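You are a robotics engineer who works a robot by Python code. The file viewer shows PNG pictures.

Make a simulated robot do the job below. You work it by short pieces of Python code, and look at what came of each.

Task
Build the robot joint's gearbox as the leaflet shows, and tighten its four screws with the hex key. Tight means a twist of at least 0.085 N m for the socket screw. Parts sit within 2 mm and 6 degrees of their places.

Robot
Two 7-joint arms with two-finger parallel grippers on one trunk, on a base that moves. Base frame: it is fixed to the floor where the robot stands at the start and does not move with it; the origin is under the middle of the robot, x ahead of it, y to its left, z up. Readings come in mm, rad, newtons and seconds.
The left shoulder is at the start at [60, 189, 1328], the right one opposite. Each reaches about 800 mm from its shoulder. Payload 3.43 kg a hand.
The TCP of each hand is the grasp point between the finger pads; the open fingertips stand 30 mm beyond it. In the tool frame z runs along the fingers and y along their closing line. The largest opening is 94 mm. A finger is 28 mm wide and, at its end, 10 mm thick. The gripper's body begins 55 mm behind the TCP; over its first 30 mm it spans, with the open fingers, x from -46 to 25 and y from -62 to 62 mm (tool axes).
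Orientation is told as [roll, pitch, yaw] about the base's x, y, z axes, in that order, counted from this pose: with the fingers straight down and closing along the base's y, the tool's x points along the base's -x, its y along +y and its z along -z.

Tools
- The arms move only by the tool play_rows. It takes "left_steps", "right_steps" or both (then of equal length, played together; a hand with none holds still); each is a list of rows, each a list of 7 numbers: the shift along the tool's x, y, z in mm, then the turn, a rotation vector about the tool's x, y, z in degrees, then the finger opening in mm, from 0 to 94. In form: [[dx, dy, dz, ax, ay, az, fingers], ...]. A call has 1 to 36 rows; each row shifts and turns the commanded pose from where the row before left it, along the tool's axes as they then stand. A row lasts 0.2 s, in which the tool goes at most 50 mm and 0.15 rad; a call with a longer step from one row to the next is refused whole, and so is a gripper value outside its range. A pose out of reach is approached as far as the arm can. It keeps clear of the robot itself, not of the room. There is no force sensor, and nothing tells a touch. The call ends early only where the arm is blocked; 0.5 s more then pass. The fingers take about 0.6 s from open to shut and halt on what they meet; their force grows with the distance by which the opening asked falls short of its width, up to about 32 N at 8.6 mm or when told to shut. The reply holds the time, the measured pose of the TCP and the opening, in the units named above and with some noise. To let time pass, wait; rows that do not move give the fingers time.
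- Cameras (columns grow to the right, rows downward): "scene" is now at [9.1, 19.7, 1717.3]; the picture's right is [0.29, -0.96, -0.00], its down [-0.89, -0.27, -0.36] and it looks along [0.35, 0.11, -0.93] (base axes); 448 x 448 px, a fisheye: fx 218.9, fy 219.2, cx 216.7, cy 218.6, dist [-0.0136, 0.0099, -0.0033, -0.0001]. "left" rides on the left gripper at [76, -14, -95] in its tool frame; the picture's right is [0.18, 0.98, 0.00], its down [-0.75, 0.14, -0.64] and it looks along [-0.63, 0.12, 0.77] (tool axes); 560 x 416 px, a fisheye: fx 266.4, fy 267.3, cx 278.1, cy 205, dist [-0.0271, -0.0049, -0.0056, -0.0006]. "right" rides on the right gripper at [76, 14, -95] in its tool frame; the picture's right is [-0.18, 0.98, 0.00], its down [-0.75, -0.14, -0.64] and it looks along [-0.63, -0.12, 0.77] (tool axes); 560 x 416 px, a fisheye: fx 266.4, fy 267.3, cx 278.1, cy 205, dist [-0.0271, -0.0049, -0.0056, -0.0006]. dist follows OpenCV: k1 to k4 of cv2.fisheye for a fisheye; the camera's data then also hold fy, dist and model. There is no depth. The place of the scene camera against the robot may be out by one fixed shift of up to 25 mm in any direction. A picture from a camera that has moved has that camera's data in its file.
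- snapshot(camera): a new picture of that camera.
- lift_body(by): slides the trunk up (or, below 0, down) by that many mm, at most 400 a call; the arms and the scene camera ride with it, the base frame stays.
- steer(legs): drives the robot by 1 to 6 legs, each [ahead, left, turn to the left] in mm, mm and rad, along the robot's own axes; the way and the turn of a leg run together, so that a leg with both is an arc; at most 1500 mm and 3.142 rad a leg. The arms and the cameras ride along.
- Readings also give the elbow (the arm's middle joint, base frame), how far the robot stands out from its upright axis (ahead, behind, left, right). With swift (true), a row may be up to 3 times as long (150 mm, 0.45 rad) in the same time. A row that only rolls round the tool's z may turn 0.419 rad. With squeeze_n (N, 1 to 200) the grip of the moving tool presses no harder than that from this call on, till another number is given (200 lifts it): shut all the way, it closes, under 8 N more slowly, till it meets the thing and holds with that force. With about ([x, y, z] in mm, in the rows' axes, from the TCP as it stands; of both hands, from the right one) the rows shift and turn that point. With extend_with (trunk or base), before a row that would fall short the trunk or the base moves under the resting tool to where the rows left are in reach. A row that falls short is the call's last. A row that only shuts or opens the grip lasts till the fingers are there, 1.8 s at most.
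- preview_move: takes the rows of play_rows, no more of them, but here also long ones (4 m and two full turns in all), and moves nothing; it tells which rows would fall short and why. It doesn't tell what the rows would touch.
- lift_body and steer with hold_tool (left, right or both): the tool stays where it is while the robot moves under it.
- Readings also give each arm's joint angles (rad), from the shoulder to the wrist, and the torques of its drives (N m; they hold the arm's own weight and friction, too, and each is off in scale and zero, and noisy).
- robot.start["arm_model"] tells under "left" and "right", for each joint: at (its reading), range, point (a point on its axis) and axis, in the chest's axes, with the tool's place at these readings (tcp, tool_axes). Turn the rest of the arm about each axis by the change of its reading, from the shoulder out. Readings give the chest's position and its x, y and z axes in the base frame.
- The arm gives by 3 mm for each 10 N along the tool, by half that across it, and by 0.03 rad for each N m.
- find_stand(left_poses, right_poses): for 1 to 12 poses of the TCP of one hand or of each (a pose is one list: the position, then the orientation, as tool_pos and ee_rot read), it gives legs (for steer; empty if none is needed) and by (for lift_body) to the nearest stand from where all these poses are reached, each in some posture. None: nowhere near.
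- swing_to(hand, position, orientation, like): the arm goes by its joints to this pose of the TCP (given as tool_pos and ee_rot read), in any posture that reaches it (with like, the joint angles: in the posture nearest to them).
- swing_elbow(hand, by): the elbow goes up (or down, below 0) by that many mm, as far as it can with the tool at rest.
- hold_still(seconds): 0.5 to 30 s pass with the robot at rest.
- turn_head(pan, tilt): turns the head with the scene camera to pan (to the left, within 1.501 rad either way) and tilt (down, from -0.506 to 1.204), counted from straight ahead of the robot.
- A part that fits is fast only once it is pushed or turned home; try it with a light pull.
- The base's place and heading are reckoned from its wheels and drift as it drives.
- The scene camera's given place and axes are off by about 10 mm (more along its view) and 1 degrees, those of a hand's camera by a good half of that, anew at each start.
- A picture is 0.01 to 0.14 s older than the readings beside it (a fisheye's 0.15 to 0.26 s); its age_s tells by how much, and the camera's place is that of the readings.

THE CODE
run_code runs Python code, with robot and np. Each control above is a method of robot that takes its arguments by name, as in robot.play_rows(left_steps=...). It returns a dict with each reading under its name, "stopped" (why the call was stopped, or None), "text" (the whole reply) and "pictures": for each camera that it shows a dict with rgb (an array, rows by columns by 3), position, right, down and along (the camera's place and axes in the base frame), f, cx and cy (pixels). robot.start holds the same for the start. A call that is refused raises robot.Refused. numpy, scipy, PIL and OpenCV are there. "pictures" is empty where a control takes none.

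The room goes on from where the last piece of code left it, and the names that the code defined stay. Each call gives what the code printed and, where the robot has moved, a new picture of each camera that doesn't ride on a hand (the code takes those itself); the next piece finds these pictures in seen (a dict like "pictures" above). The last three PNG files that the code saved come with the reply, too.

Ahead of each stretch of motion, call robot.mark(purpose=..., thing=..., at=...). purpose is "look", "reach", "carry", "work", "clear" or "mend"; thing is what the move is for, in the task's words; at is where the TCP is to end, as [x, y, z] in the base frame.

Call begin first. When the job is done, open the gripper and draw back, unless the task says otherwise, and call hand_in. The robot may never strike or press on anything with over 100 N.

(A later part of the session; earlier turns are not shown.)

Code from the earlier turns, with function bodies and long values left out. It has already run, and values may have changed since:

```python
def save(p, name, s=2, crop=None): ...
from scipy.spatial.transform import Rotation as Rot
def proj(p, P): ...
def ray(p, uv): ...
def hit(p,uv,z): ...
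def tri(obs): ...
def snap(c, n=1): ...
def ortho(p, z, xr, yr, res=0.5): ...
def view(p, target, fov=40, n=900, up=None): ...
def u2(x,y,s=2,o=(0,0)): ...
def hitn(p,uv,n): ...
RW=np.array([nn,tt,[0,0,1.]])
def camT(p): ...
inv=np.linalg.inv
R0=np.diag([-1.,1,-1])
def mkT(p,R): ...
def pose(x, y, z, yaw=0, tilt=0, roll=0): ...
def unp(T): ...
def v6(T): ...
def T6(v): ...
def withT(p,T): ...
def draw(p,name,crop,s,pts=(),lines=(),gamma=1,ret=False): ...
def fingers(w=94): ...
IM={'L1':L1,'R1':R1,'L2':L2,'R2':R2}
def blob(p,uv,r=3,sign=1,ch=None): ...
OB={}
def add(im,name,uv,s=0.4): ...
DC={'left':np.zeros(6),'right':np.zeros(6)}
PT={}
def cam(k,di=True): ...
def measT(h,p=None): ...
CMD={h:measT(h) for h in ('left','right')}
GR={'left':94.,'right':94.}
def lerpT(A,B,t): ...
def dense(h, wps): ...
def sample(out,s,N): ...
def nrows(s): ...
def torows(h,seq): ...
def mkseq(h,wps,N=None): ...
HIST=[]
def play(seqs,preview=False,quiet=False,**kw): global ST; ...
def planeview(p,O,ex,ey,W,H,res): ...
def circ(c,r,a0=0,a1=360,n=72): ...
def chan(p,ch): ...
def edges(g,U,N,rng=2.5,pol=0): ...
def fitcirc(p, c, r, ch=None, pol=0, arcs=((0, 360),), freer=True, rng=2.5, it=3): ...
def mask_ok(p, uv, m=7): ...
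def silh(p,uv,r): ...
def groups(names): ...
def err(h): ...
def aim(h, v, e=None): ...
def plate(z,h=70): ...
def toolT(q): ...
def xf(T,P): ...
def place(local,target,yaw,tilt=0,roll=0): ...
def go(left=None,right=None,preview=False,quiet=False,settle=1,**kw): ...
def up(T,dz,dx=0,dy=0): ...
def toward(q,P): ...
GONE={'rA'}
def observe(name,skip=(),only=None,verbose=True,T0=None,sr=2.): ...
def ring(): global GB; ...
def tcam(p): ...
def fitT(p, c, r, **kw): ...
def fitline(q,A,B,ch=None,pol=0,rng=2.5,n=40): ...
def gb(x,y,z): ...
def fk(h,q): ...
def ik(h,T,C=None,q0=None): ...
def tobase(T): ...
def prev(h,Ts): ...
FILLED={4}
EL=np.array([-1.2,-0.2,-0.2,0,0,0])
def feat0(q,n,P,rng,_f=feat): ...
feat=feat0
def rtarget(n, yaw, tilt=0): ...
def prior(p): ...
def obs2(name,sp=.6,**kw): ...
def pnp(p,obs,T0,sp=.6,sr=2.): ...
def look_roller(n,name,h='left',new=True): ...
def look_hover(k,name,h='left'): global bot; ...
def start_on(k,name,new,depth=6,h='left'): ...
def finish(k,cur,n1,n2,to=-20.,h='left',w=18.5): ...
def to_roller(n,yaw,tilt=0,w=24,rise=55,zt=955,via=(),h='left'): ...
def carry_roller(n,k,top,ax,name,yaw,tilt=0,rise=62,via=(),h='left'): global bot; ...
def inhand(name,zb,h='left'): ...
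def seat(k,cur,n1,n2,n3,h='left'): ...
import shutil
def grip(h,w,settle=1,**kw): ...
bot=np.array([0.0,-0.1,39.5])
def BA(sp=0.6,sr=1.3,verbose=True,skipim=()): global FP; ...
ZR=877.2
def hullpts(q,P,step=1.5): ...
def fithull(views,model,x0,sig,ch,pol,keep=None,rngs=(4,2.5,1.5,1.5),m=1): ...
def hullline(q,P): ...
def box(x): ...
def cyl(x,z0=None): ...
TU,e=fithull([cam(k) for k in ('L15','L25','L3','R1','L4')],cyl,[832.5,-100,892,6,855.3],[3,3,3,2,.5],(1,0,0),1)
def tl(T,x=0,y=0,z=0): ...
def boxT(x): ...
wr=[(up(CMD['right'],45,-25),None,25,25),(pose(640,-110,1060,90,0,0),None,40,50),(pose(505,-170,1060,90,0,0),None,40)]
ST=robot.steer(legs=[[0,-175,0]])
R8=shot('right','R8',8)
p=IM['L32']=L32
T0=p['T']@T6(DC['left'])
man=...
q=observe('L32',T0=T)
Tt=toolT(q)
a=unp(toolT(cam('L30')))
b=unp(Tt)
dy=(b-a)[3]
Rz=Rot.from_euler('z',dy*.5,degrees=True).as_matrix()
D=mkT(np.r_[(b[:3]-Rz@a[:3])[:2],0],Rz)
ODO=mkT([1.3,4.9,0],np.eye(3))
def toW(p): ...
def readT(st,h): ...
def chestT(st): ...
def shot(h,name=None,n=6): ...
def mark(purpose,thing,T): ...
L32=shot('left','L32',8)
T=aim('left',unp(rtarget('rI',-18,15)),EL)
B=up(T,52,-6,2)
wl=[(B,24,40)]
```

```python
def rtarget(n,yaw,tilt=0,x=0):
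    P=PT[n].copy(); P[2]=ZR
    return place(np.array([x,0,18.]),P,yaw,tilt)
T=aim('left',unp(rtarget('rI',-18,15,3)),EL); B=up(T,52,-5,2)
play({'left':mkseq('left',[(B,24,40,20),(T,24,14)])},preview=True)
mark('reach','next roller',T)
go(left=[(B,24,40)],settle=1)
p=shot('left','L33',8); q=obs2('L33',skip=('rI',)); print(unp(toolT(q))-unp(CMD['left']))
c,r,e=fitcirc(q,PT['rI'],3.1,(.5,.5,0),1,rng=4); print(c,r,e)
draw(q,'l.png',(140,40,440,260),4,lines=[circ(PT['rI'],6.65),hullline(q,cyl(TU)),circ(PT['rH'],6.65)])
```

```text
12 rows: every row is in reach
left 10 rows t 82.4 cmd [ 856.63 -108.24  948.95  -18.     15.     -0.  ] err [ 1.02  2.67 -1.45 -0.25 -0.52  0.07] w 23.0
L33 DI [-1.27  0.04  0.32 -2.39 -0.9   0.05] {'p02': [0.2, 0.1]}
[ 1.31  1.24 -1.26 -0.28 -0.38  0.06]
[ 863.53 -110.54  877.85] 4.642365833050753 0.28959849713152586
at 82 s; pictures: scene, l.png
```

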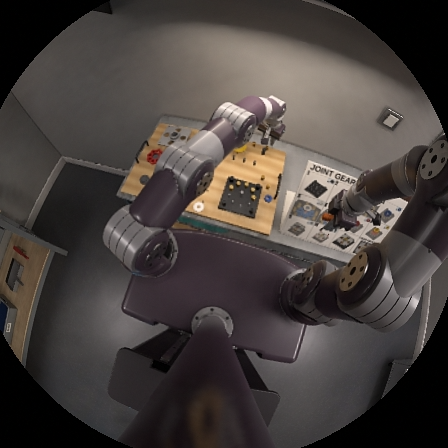

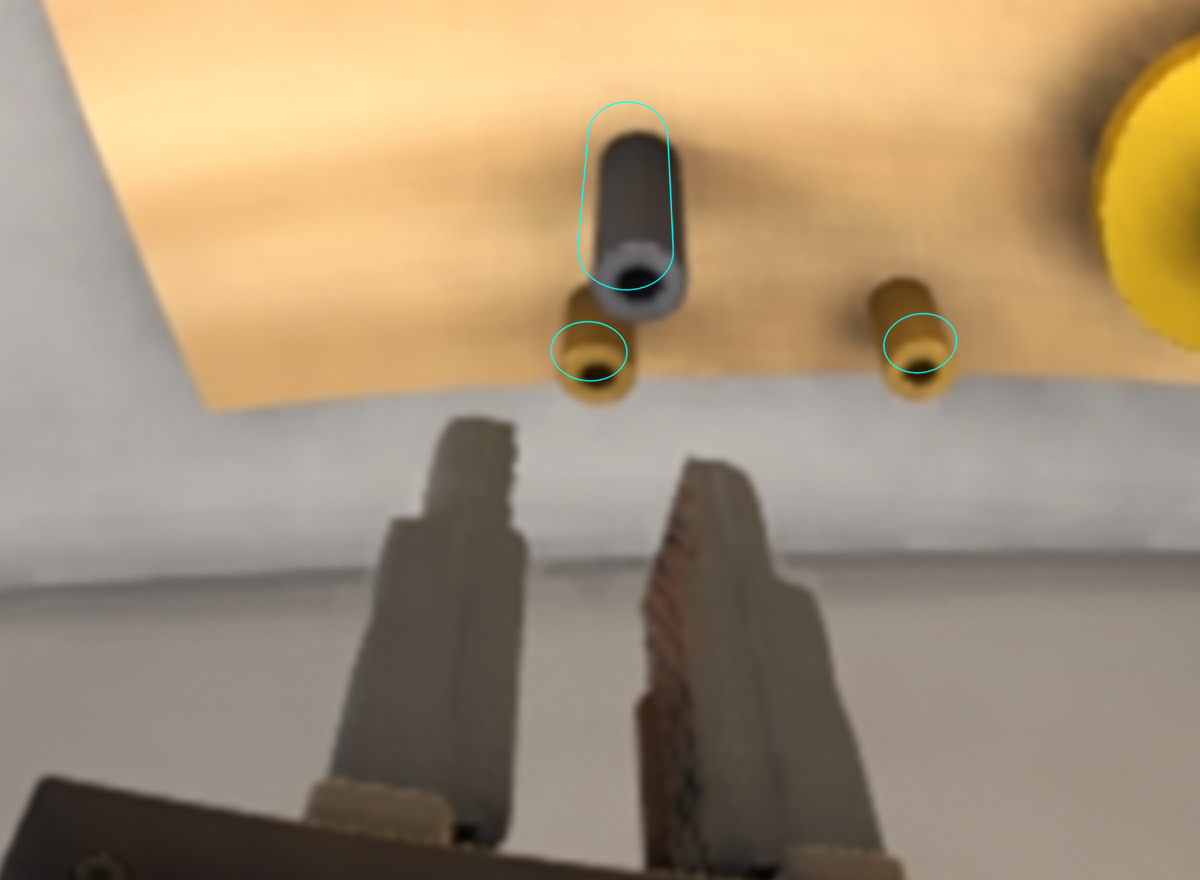

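```python
ST=robot.hold_still(seconds=0.5); HIST.append(ST); print(ST['text'])
p=shot('left','L34',8); q=withT(p,prior(p)); print(unp(measT('left',p))-unp(CMD['left']),p['age_s'])
draw(q,'l.png',(0,0,560,300),3,lines=[circ(PT['rI'],6.65),hullline(q,cyl(TU)),circ(PT['rH'],6.65)],pts=[PT['bc_fr'],(762,-74.5,878.5),(763,60.4,878.5),(825.6,8.2,903)])
```

```text
clock: 82.9
left_tool_pos: [779.0, -371.6, 948.7]
left_ee_rot: [0.0, -0.26, -0.63]
left_gripper_width: 23.0
left_joint angles: [-0.347, 1.363, 0.028, 0.663, -0.012, 0.824, 0.042]
left_joint torques: [0.22, -18.25, -10.74, -4.95, 0.06, -0.44, -0.01]
left_elbow: [533.9, -179.0, 1242.3]
right_tool_pos: [371.2, -484.5, 1060.1]
right_ee_rot: [0.003, 0.002, 1.251]
right_gripper_width: 21.3
right_joint angles: [0.278, -0.033, 0.532, 2.21, -0.007, 0.433, -1.841]
right_joint torques: [-0.1, -8.87, -8.76, -4.64, 0.1, 0.07, -0.05]
right_elbow: [253.0, -399.4, 1497.7]
trunk travel left (down, up): [-788.0, 202.0]
robot x, y, heading: [166.2, -142.2, -0.314]
stands out: [684.0, 249.0, 272.0, 362.0]
chest position: [171.3, -148.0, 1215.8]
chest axes: [[0.9498, -0.3128, -0.002], [0.3128, 0.9498, 0.0008], [0.0016, -0.0014, 1.0]]
head pan, tilt: [0.297, 1.201]
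[ 1.44  2.54 -1.58 -0.24 -0.24  0.03] 0.244
at 83 s; pictures: scene, l.png
```

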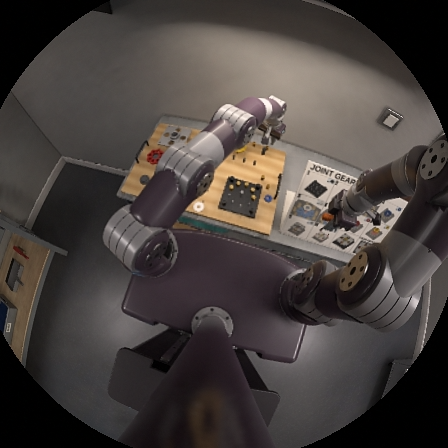

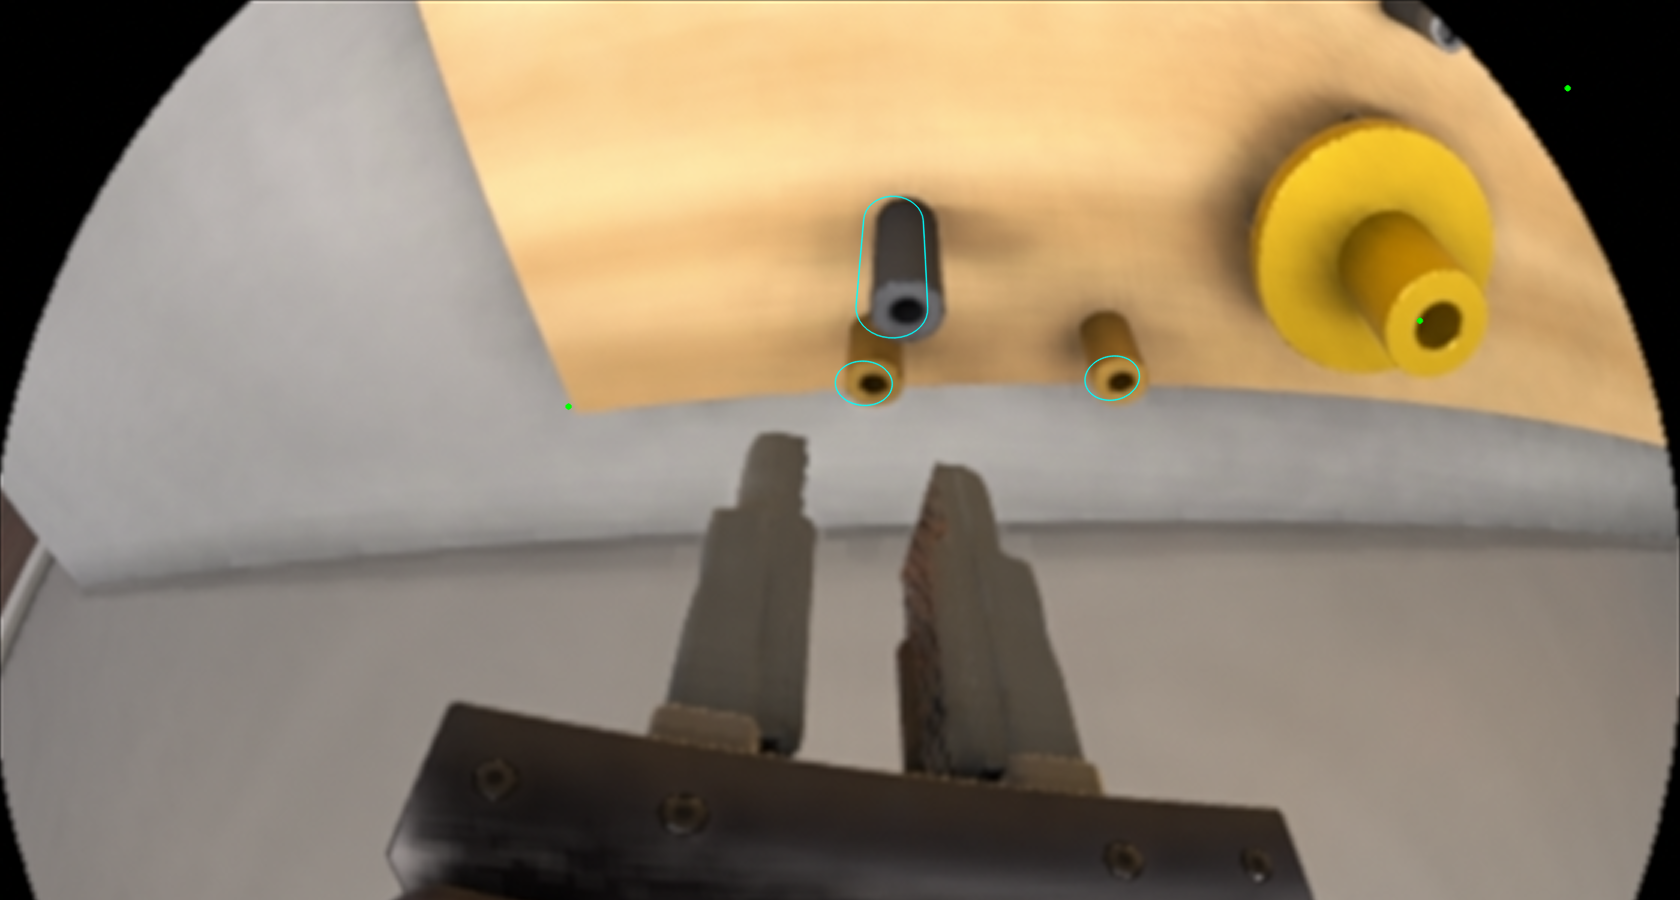

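```python
def feat1(q,n,P,rng,_f=feat):
    if n=='yhub':
        c,r,e=fitcirc(q,P,5.4,(.5,.5,0),1,rng=rng); return (proj(q,c),.3) if 4.5<r<6.3 and e<.3 else None
    if n=='tube':
        c,r,e=fitcirc(q,P,3.3,None,1,rng=rng); return (proj(q,c),.3) if 2.5<r<4 and e<.3 else None
    if n.startswith('sc'):
        c,r,e=fitcirc(q,P,2.3,None,1,rng=rng); return (proj(q,c),.4) if 1.6<r<3 and e<.3 else None
    return _f(q,n,P,rng)
feat=feat1
obs2('R7',sr=3.)
X=np.array([825.6,8.2,903])
for im in ('R4','L25','L10','L3','L4'):
    c,r,e=fitcirc(cam(im),X,5.4,(.5,.5,0),1,rng=4); print(im,c,r,e); add(im,'yhub',proj(cam(im),c),.3)
PT['yhub'],e=tri([(cam(i),OB[(i,'yhub')][0]) for i in ('R4','L10','L3','L4')]); print(PT['yhub'],e)
print(fitcirc(cam('R7'),[832.7,-100.5,895.3],6.9,(1,0,0),1,arcs=((-50,50),(130,210)),freer=False), fitcirc(cam('R7'),[832.7,-100.5,895.3],3.3,None,1,arcs=((-180,30),)))
PT['tube']=np.array([832.7,-100.5,895.3])
T,res=pnp(p,{n:(u2(*uv,3),.7) for n,uv in {'tube':(906,310),'rI':(874,383),'rH':(1121,381),'yhub':(1438,325)}.items()},prior(p),sp=3,sr=2)
q=observe('L34',T0=T); print(unp(toolT(q))-unp(CMD['left']))
```

```text
R7 DI [-0.5   0.3   0.34  1.42  0.3   0.5 ] {'pin5': [-0.0, -0.2], 'pin6': [0.0, 0.1], 'pin8': [-0.2, 0.0], 'rF': [0.2, 0.1], 'rG': [-0.1, 0.0], 'p01': [-0.0, -0.0], 'p02': [0.1, 0.0], 'p10': [0.0, -0.0], 'p11': [0.0, -0.1], 'p20': [0.2, 0.1], 'so1': [0.0, 0.1], 'so2': [0.3, 0.0], 'so3': [-0.1, -0.0], 'rI': [-0.1, -0.1]}
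R4 [824.48  12.47 903.  ] 6.422479090529583 0.19311629869211452
L25 [826.39   7.5  903.  ] 6.040313710127224 0.2436347309273578
L10 [826.2    7.86 903.  ] 5.804972773897549 0.17789594760130567
L3 [826.65   7.43 903.  ] 5.213355454015968 0.1319951603915265
L4 [827.63   6.83 903.  ] 5.93755933340833 0.10763352268200725
[823.83  10.23 904.71] [array([ 0.3, -0.5]), array([0.1, 0.4]), array([0.1, 0.1]), array([-0.1,  0.2])]
(array([833.24, -99.53, 895.3 ]), 6.9, 0.4263332268914181) (array([832.89, -99.34, 895.3 ]), np.float64(3.8085275296795698), 0.1542045895144136)
L34 DI [-4.57 -0.54 -1.16 -2.75  2.19 -3.22] {'rI': [0.4, 0.5], 'rH': [-0.0, -0.1], 'yhub': [-0.0, -0.1], 'tube': [-0.2, -0.2]}
[-0.17 -1.52 -0.78 -0.01 -0.09 -0.02]
at 83 s; pictures: none, as the robot has not moved
```

```python
PT['tube']=np.array([832.8,-99.9,895.3]); ODO=mkT([0.2,1.3,0],np.eye(3))
for k in [k for k in OB if k[0] in('L32','L33')]: del OB[k]
q=observe('L34',T0=camT(q)); EL[:]=unp(toolT(q))-unp(CMD['left']); EL[3:]=0; print(EL)
T=aim('left',unp(rtarget('rI',-18,15,3)),EL)
go(left=[(T,24,14)],settle=2)
top,ax=look_roller('rI','L35')
```

```text
L34 DI [-4.16 -0.7  -0.95 -3.41  1.76 -3.91] {'rI': [-0.0, 0.5], 'rH': [-0.3, -0.1], 'yhub': [-0.0, -0.0], 'tube': [0.3, -0.1]}
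[ 0.   -1.2  -0.99  0.    0.    0.  ]
left 8 rows t 85.3 cmd [ 862.82 -108.55  896.35  -18.     15.     -0.  ] err [-0.14 -2.33  0.79 -0.32 -0.24 -0.08] w 23.0
L35 n 1 true-cmd [ 0.78 -2.4  -0.88 -0.19 -0.1  -0.06] hole [ 864.17 -110.57  877.2 ] 3.02 in tool [ 4.29  0.56 17.76] [-0.26 -0.   -0.97]
at 85 s; pictures: scene, l.png
```

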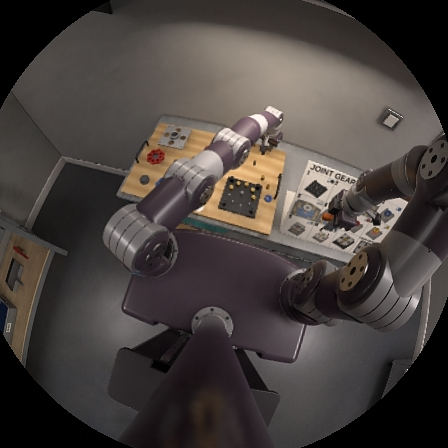

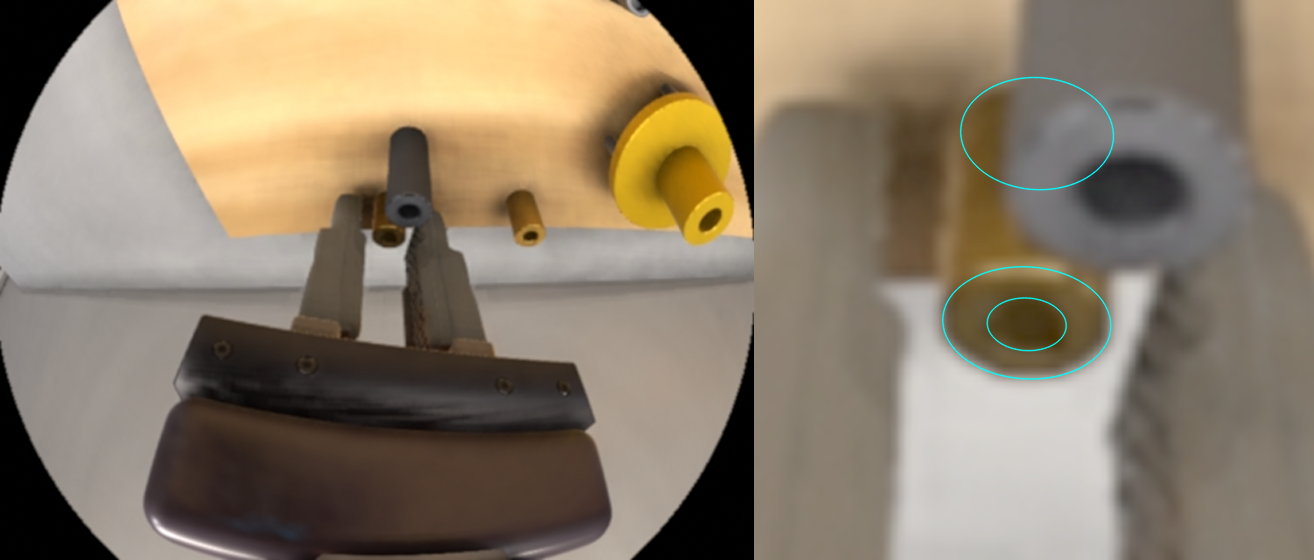

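```python
def carry_roller(n,k,top,ax,name,yaw,tilt=0,rise=62,via=(),h='left',back=(0,0)):
    global bot
    grip(h,0,squeeze_n=12); assert 11.5<ST[h+'_gripper_width']<15
    p=shot(h,name+'g',6); q=obs2(name+'g',skip=(n,),verbose=False); Tt=toolT(q); print('shut: true-cmd',unp(Tt)-unp(CMD[h]))
    zt=.5*(xf(inv(Tt),np.r_[PT[n][:2],ZR])[2]+18.0)
    GONE.add(n); ax=ax*[1,0,1]; bot=np.array([top[0],-0.1,zt])-22*ax
    Th=aim(h,unp(place(bot,PT['pin%d'%k]+[0,0,6],yaw,tilt)),EL)
    mark('carry','roller onto its pin',Th)
    go(**{h:[(up(CMD[h],rise,*back),None,25,22)]+list(via)+[(up(Th,22),None,42,20),(Th,None,12)]},settle=2)
    look_hover(k,name,h)
    b,e=inhand(name,bot[2]); print('in hand',bot,'->',b,e); bot=np.array([b[0],-0.1,b[2]])
carry_roller('rI',7,top,ax,'L36',-20,15,rise=70,back=(-6,2))
```

```text
left width 13.2 t 87.0
shut: true-cmd [ 0.66 -2.03 -0.69 -0.18 -0.14 -0.03]
left 15 rows t 90.5 cmd [546.95 -64.68 940.45 -20.    15.     0.  ] err [ 0.22 -1.04 -2.17 -0.22  0.04  0.11] w 13.2
L36 DI [-0.36  0.36 -0.01 -1.57  1.88 -1.54] {'pin5': [0.0, -0.1], 'pin6': [-0.0, 0.1], 'p01': [-0.1, 0.0], 'p10': [0.1, 0.0], 'p11': [-0.0, -0.0], 'p12': [0.0, -0.0], 'p20': [0.0, -0.0], 'p21': [0.0, -0.1], 'p22': [0.0, 0.0], 'so0': [0.1, -0.0], 'so2': [0.1, 0.3], 'so3': [-0.3, -0.0]}
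true-cmd [ 0.52 -1.17 -1.7  -0.08  0.12  0.12] bottom-pin: predicted [0.63 0.08 5.29] seen [ 1.56 -0.32  5.29] 0.14
in hand [ 9.94 -0.1  39.3 ] -> [ 9.59 -0.18 39.39] 0.13804480330938437
at 91 s; pictures: scene, l2.png
```

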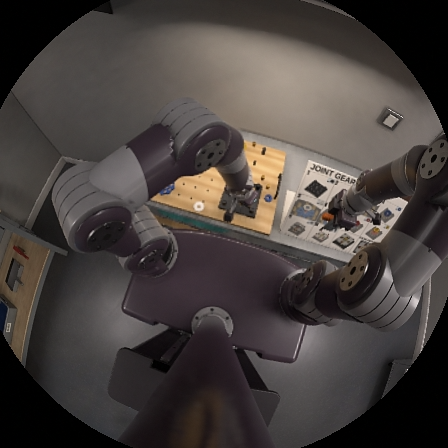

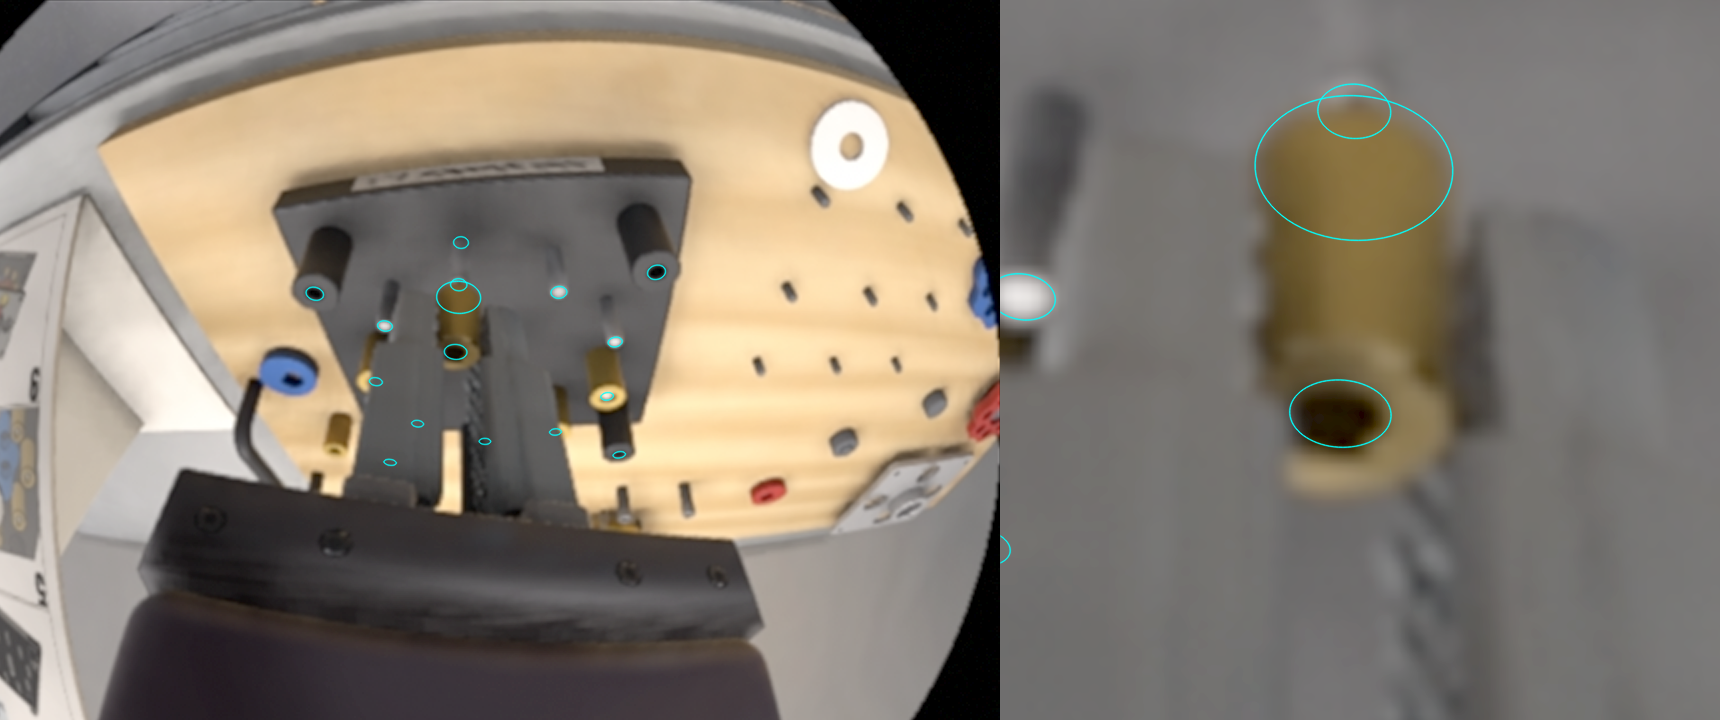

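```python
seat(7,'L36','L37','L38','L39')
EL[:]=[0.5,-1.5,-1,0,0,0]
def to_roller(n,yaw,tilt=0,w=24,rise=55,zt=955,via=(),h='left',x=0):
    T=aim(h,unp(rtarget(n,yaw,tilt,x)),EL); A=up(CMD[h],rise); B=T.copy(); B[2,3]=zt
    mark('reach','next roller',T)
    go(**{h:[(A,GR[h],25,28)]+list(via)+[(B,w,42,22),(T,w,18)]},settle=2)
to_roller('rH',-15,12,zt=965,x=1)
top,ax=look_roller('rH','L40')
```

```text
correct [-0.97  0.05 -5.29]
left 6 rows t 91.9 cmd [545.98 -64.63 929.16 -20.    15.     0.  ] err [-0.51 -0.68 -0.54 -0.11  0.06  0.1 ] w 13.2
true-cmd [ 0.48 -1.24  0.03  0.09  0.06 -0.  ] bottom-pin [-0.11 -0.13 -4.28] in hand [ 9.71 -0.13 39.36] dtorque [-1.44  0.74 -0.16  0.49  0.18 -0.36  0.1 ]
left 6 rows t 93.6 cmd [545.98 -64.63 913.44 -20.    15.     0.  ] err [ 0.88 -1.93 -0.95 -0.13 -0.02  0.14] w 13.2
true-cmd [ 0.55 -1.46 -0.98  0.09  0.06 -0.01] bottom-pin [ -0.04  -0.35 -21.  ] in hand [ 9.81  0.17 39.33] [-0.36, -7.57, -8.66, -2.94, 0.13, -0.62, 0.0]
left width 17.9 t 94.9
true-cmd [ 0.44 -2.44 -0.5   0.07 -0.05  0.23] [0.41, -7.31, -8.15, -2.91, 0.03, -0.27, -0.03]
top [ 1.1  -0.43  0.  ] foot [  0.95  -0.24 -22.  ]
left 17 rows t 98.4 cmd [861.53 -49.38 896.01 -15.    12.     0.  ] err [ 0.26 -3.42 -1.68 -0.42  0.06  0.09] w 23.2
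L40 n 3 true-cmd [ 0.95 -1.96 -1.86 -0.3   0.11  0.11] hole [862.69 -50.62 877.2 ] 3.22 in tool [ 3.54  0.72 16.58] [-0.21  0.   -0.98]
at 98 s; pictures: scene, l2.png, l.png
```

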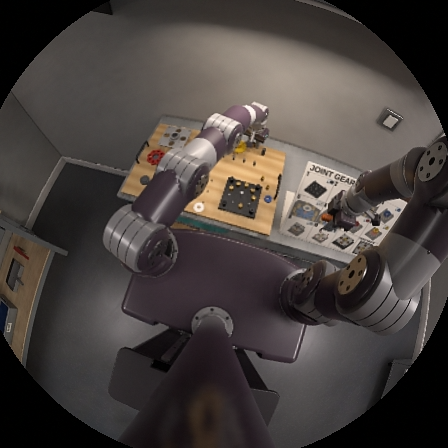

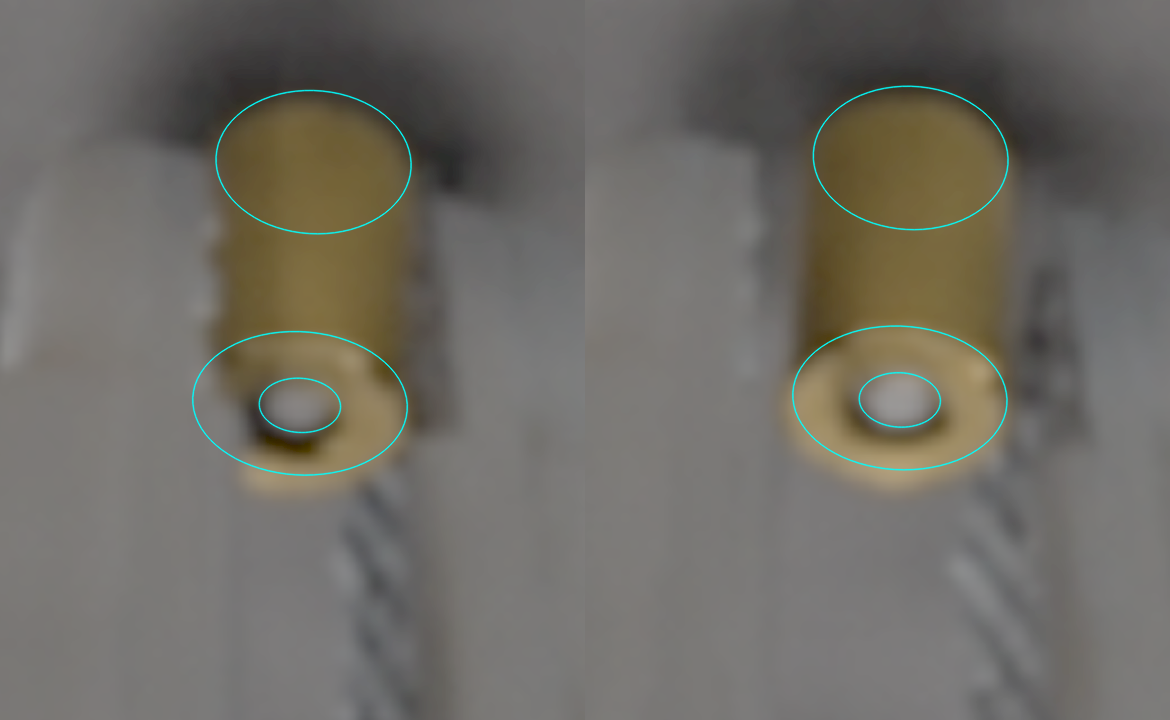

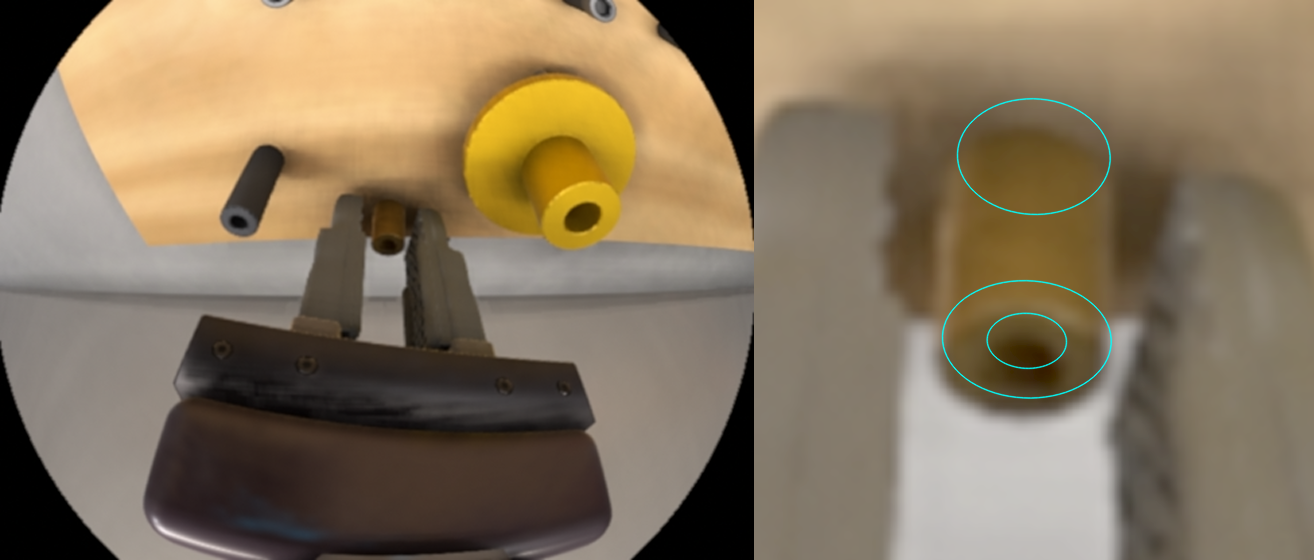

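```python
top[0]=1.3
carry_roller('rH',5,top,ax,'L41',-15,12,rise=75,back=(-6,2))
```

```text
left width 13.2 t 100.3
shut: true-cmd [ 1.19 -1.75 -0.95 -0.22  0.12  0.08]
left 15 rows t 103.9 cmd [574.45 -12.98 939.76 -15.    12.     0.  ] err [-0.11 -1.38 -1.12 -0.32  0.31  0.04] w 13.2
L41 DI [ 0.48  1.12  0.62  4.1   0.93 -3.67] {'pin6': [0.0, 0.2], 'pin8': [0.0, -0.0], 'rF': [0.1, -0.3], 'rG': [0.0, -0.3], 'p01': [0.3, 0.3], 'p02': [0.3, 0.4], 'p10': [0.2, 0.1], 'p11': [0.1, 0.1], 'p12': [0.1, 0.2], 'p20': [0.0, -0.1], 'p21': [0.0, 0.0], 'p22': [0.1, 0.1], 'bdh0': [-0.4, -0.6], 'bdh1': [-0.6, -0.7], 'so0': [-0.3, 0.0], 'so1': [0.1, 0.1]}
true-cmd [ 0.76 -0.84 -1.09 -0.13  0.09 -0.14] bottom-pin: predicted [0.29 0.54 5.91] seen [0.47 0.74 5.91] 0.13
in hand [ 5.92 -0.1  39.46] -> [ 6.41  0.14 39.35] 0.11845982874165258
at 104 s; pictures: scene, l2.png
```

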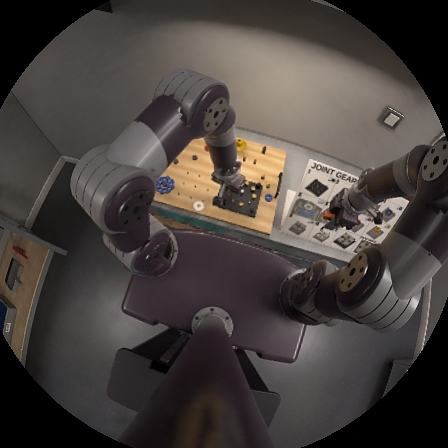

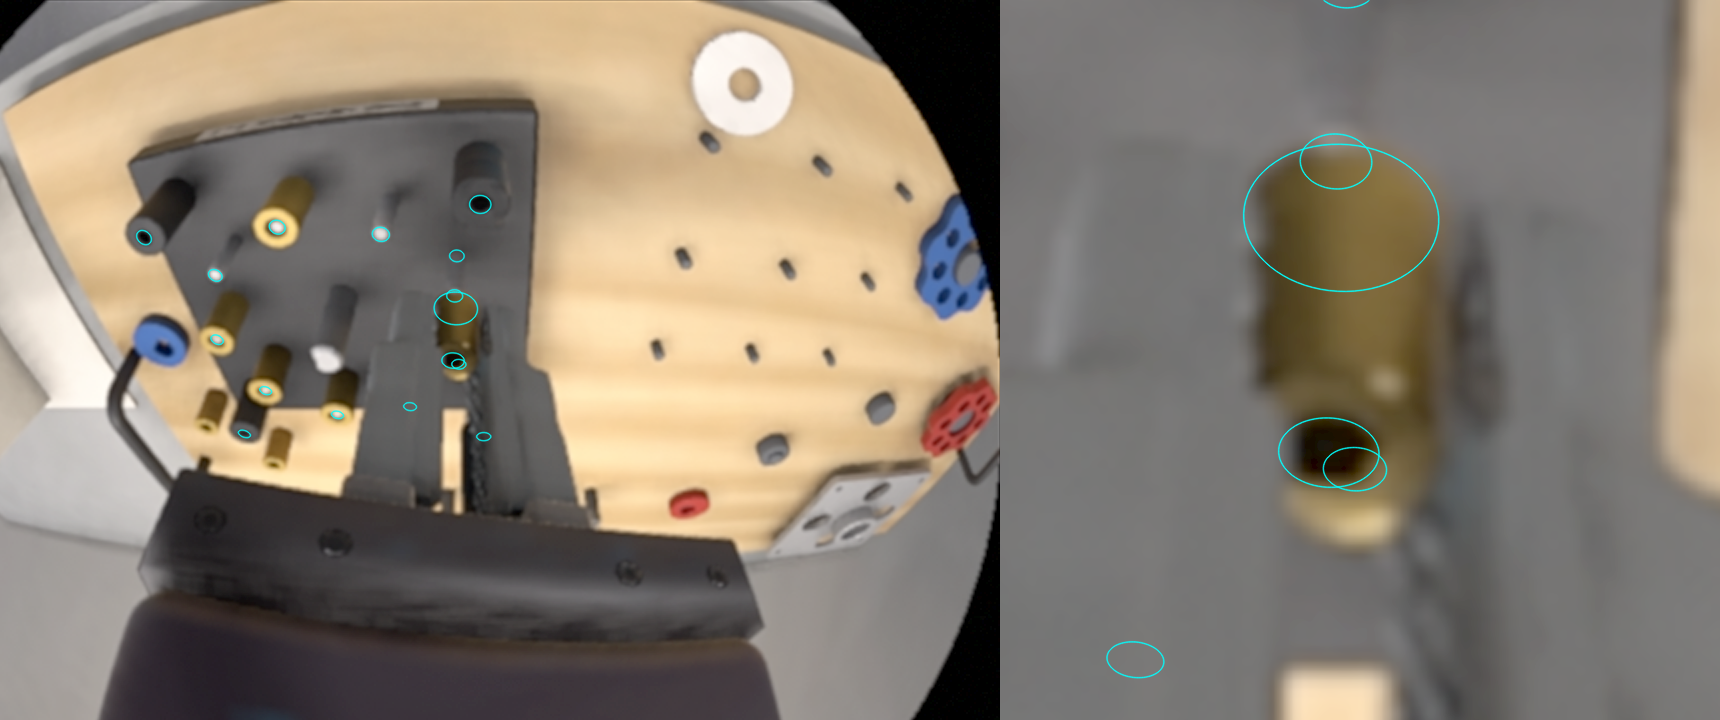

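```python
seat(5,'L41','L42','L43','L44'); shutil.copy('l2.png','l3.png')
EL[:]=[0.7,-1.4,-1,0,0,0]
to_roller('rF',-30,0,zt=960)
top,ax=look_roller('rF','L45'); assert np.abs(top[:2]).max()<3.5
carry_roller('rF',6,top,ax,'L46',-65,0,rise=66)
```

```text
correct [ 0.2  -0.67 -5.91]
left 6 rows t 105.7 cmd [574.65 -13.66 927.85 -15.    12.     0.  ] err [ 0.45 -1.74 -0.78 -0.4   0.21 -0.  ] w 13.2
true-cmd [ 0.9  -1.04 -1.15 -0.13  0.22 -0.15] bottom-pin [ 0.22 -0.22 -6.05] in hand [ 6.7   0.04 39.29] dtorque [ 0.42  0.21 -0.42 -0.05  0.03 -0.05  0.02]
left 5 rows t 107.2 cmd [574.65 -13.66 913.9  -15.    12.     0.  ] err [-0.19 -2.13 -2.62 -0.31 -0.15  0.01] w 13.2
true-cmd [ 0.9  -1.26 -1.33 -0.17 -0.15  0.08] bottom-pin [  0.02  -0.22 -20.19] in hand [ 6.99 -0.04 39.23] [-0.17, -8.71, -7.86, -2.54, 0.06, -0.39, 0.0]
left width 18.2 t 108.0
true-cmd [ 0.49 -1.11 -0.9  -0.21 -0.12  0.06] [0.29, -8.38, -8.09, -2.05, 0.09, -0.26, -0.01]
top [1.15 0.28 0.  ] foot [  0.57   0.14 -22.  ]
left 13 rows t 110.7 cmd [ 701.25 -119.83  896.2   -30.     -0.      0.  ] err [-0.09 -1.88 -3.23 -0.13 -0.01 -0.19] w 23.3
L45 n 4 true-cmd [ 0.75 -1.89 -2.06 -0.02  0.08 -0.13] hole [ 702.6  -120.77  877.2 ] 3.28 in tool [-0.01  1.16 16.94] [-0. -0. -1.]
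left width 13.3 t 112.4
shut: true-cmd [ 1.02 -1.86 -1.83 -0.01  0.31 -0.01]
left 12 rows t 115.3 cmd [552.48 -33.84 939.52 -65.    -0.     0.  ] err [ 0.99 -1.8  -1.46 -0.28  0.02 -0.03] w 13.3
L46 DI [ 0.37  0.17  0.15 -1.74  2.77 -2.63] {'p10': [-0.1, -0.1], 'p11': [-0.2, -0.1], 'p20': [-0.1, -0.1], 'p21': [-0.1, -0.1], 'so0': [0.3, 0.0], 'so2': [0.0, 0.2], 'so3': [0.0, -0.0], 'yhub': [-0.0, 0.1]}
true-cmd [ 1.82 -1.68 -1.33 -0.06  0.11  0.02] bottom-pin: predicted [ 1.16 -0.34  5.67] seen [ 1.58 -1.25  5.67] 0.2
in hand [ 0.02 -0.1  39.58] -> [-0.43 -0.1  39.58] 0.20593592574332945
at 115 s; pictures: scene, l3.png, l.png, l2.png
```

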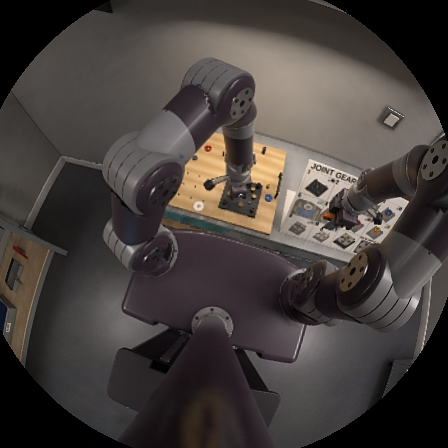

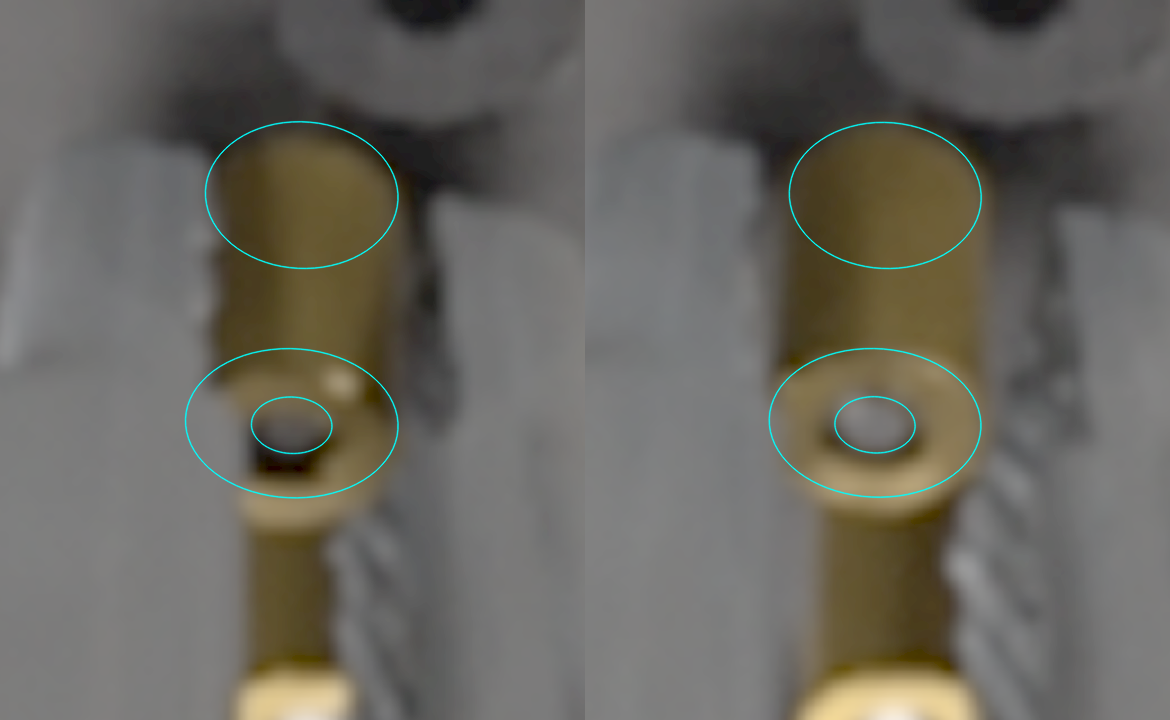

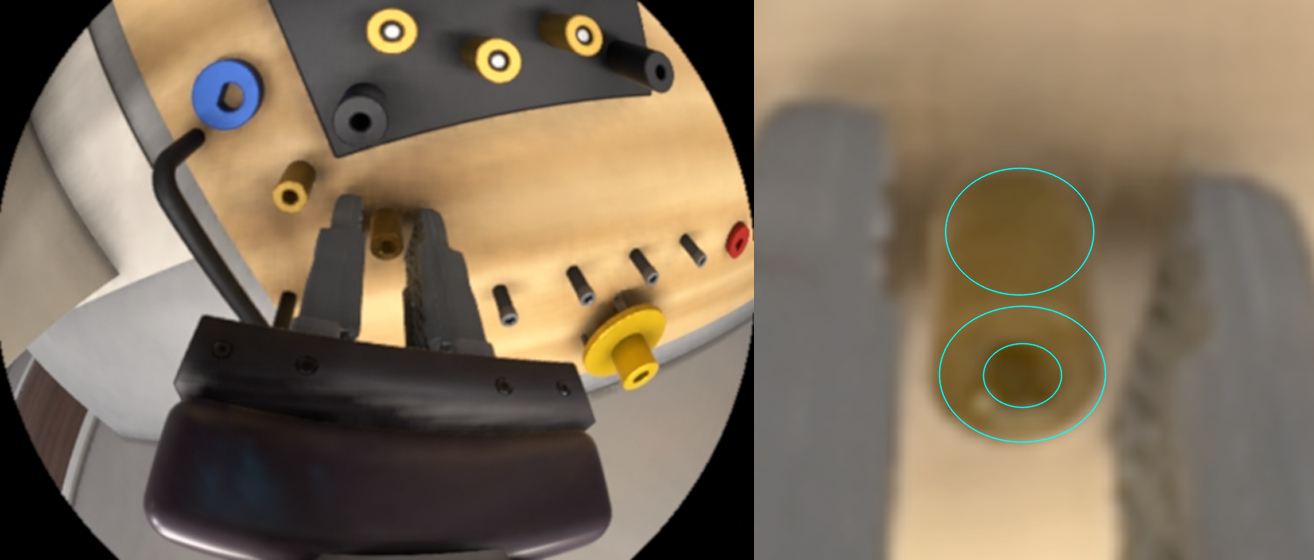

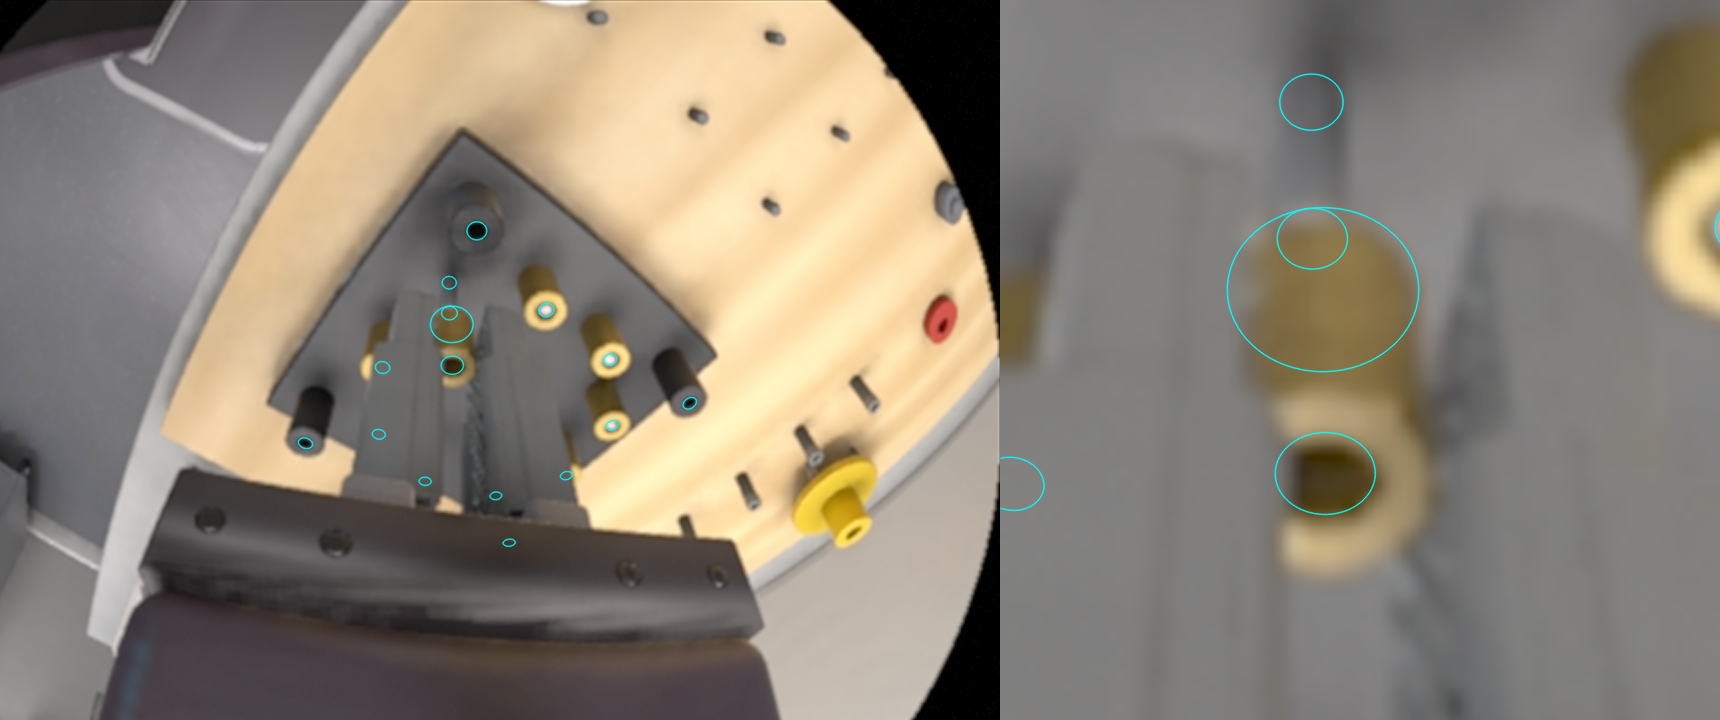

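```python
def feat2(q,n,P,rng,_f=feat):
    if n.startswith('pin') and int(n[3]) in FILLED:
        d=q['position']-P
        if d[2]/np.linalg.norm(d)<.6: return None
        c,r,e=fitcirc(q,P,2.4,(0,0,1),-1,rng=rng); return (proj(q,c),.35) if 1.9<r<3 and e<.2 else None
    return _f(q,n,P,rng)
feat=feat2
q=obs2('L46',skip=('pin6',)); bot[0]=-0.3
seat(6,'L46','L47','L48','L49'); shutil.copy('l2.png','l3.png')
EL[:]=[1.0,-1.7,-1.4,0,0,0]
to_roller('rG',0,0,w=22,zt=960)
top,ax=look_roller('rG','L50'); assert np.abs(top[:2]).max()<3.5
carry_roller('rG',8,top,ax,'L51',49,0,rise=68)
```

```text
L46 DI [ 0.42  0.1   0.15 -1.88  2.67 -2.63] {'pin4': [-0.0, -0.2], 'pin5': [0.2, -0.3], 'p10': [-0.1, -0.0], 'p11': [-0.2, -0.1], 'p20': [-0.2, -0.1], 'p21': [-0.1, -0.1], 'so0': [0.3, 0.0], 'so2': [0.0, 0.3], 'so3': [-0.0, 0.0], 'yhub': [-0.0, 0.2]}
correct [-1.31  0.59 -5.64]
left 6 rows t 116.7 cmd [551.18 -33.25 927.88 -65.    -0.     0.  ] err [ 1.19 -1.77 -2.07 -0.2   0.3   0.26] w 13.3
true-cmd [ 1.51 -1.91 -0.49 -0.04  0.36  0.3 ] bottom-pin [-0.07 -0.35 -5.13] in hand [-0.38 -0.07 39.59] dtorque [-0.43 -0.55  1.24  0.85 -0.01 -0.01  0.06]
left 5 rows t 117.8 cmd [551.18 -33.25 913.01 -65.    -0.     0.  ] err [ 0.33 -2.21 -1.03 -0.12  0.16  0.13] w 13.3
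true-cmd [ 1.65 -2.21  0.45 -0.03  0.2   0.19] bottom-pin [ -0.05  -0.58 -19.06] in hand [ 0.02 -0.02 39.58] [-0.52, -10.59, -7.11, -1.81, 0.24, -0.16, -0.06]
left width 18.7 t 119.0
true-cmd [ 1.32 -3.06 -1.16 -0.04 -0.12  0.03] [0.19, -10.57, -7.08, -1.43, 0.1, -0.03, -0.04]
top [ 0.41 -0.9   0.  ] foot [  0.17  -0.7  -22.  ]
left 17 rows t 122.9 cmd [ 666.73 -147.41  896.6     0.     -0.      0.  ] err [ 0.8  -2.82  7.14 -0.14  0.13  0.16] w 23.3
L50 n 9 true-cmd [ 1.16 -2.47  6.89 -0.04  0.1   0.27] hole [ 668.53 -149.24  877.2 ] 3.42 in tool [-0.59  0.51 26.29] [-0.  0. -1.]
left width 12.6 t 125.6
shut: true-cmd [-0.44 -1.27  1.   -0.27 -0.16  0.9 ]
left 14 rows t 128.5 cmd [561.57 -92.12 941.53  49.    -0.     0.  ] err [-1.79 -2.39 -1.1  -0.43  0.23 -0.04] w 12.7
L51 DI [-2.57  1.85  0.6   0.03  3.22 -2.2 ] {'pin0': [-0.0, -0.3], 'so1': [-0.1, 0.3], 'so3': [0.0, 0.1], 'tube': [0.1, -0.2]}
true-cmd [ 0.95 -1.92 -0.33 -0.22  0.21  0.02] bottom-pin: predicted [ 0.04 -0.1   7.07] seen [-1.11 -3.14  7.07] 0.25
in hand [-0.55 -0.1  41.19] -> [ 3.06 -1.25 41.18] 0.24311980571977596
at 129 s; pictures: scene, l3.png, l.png, l2.png
```

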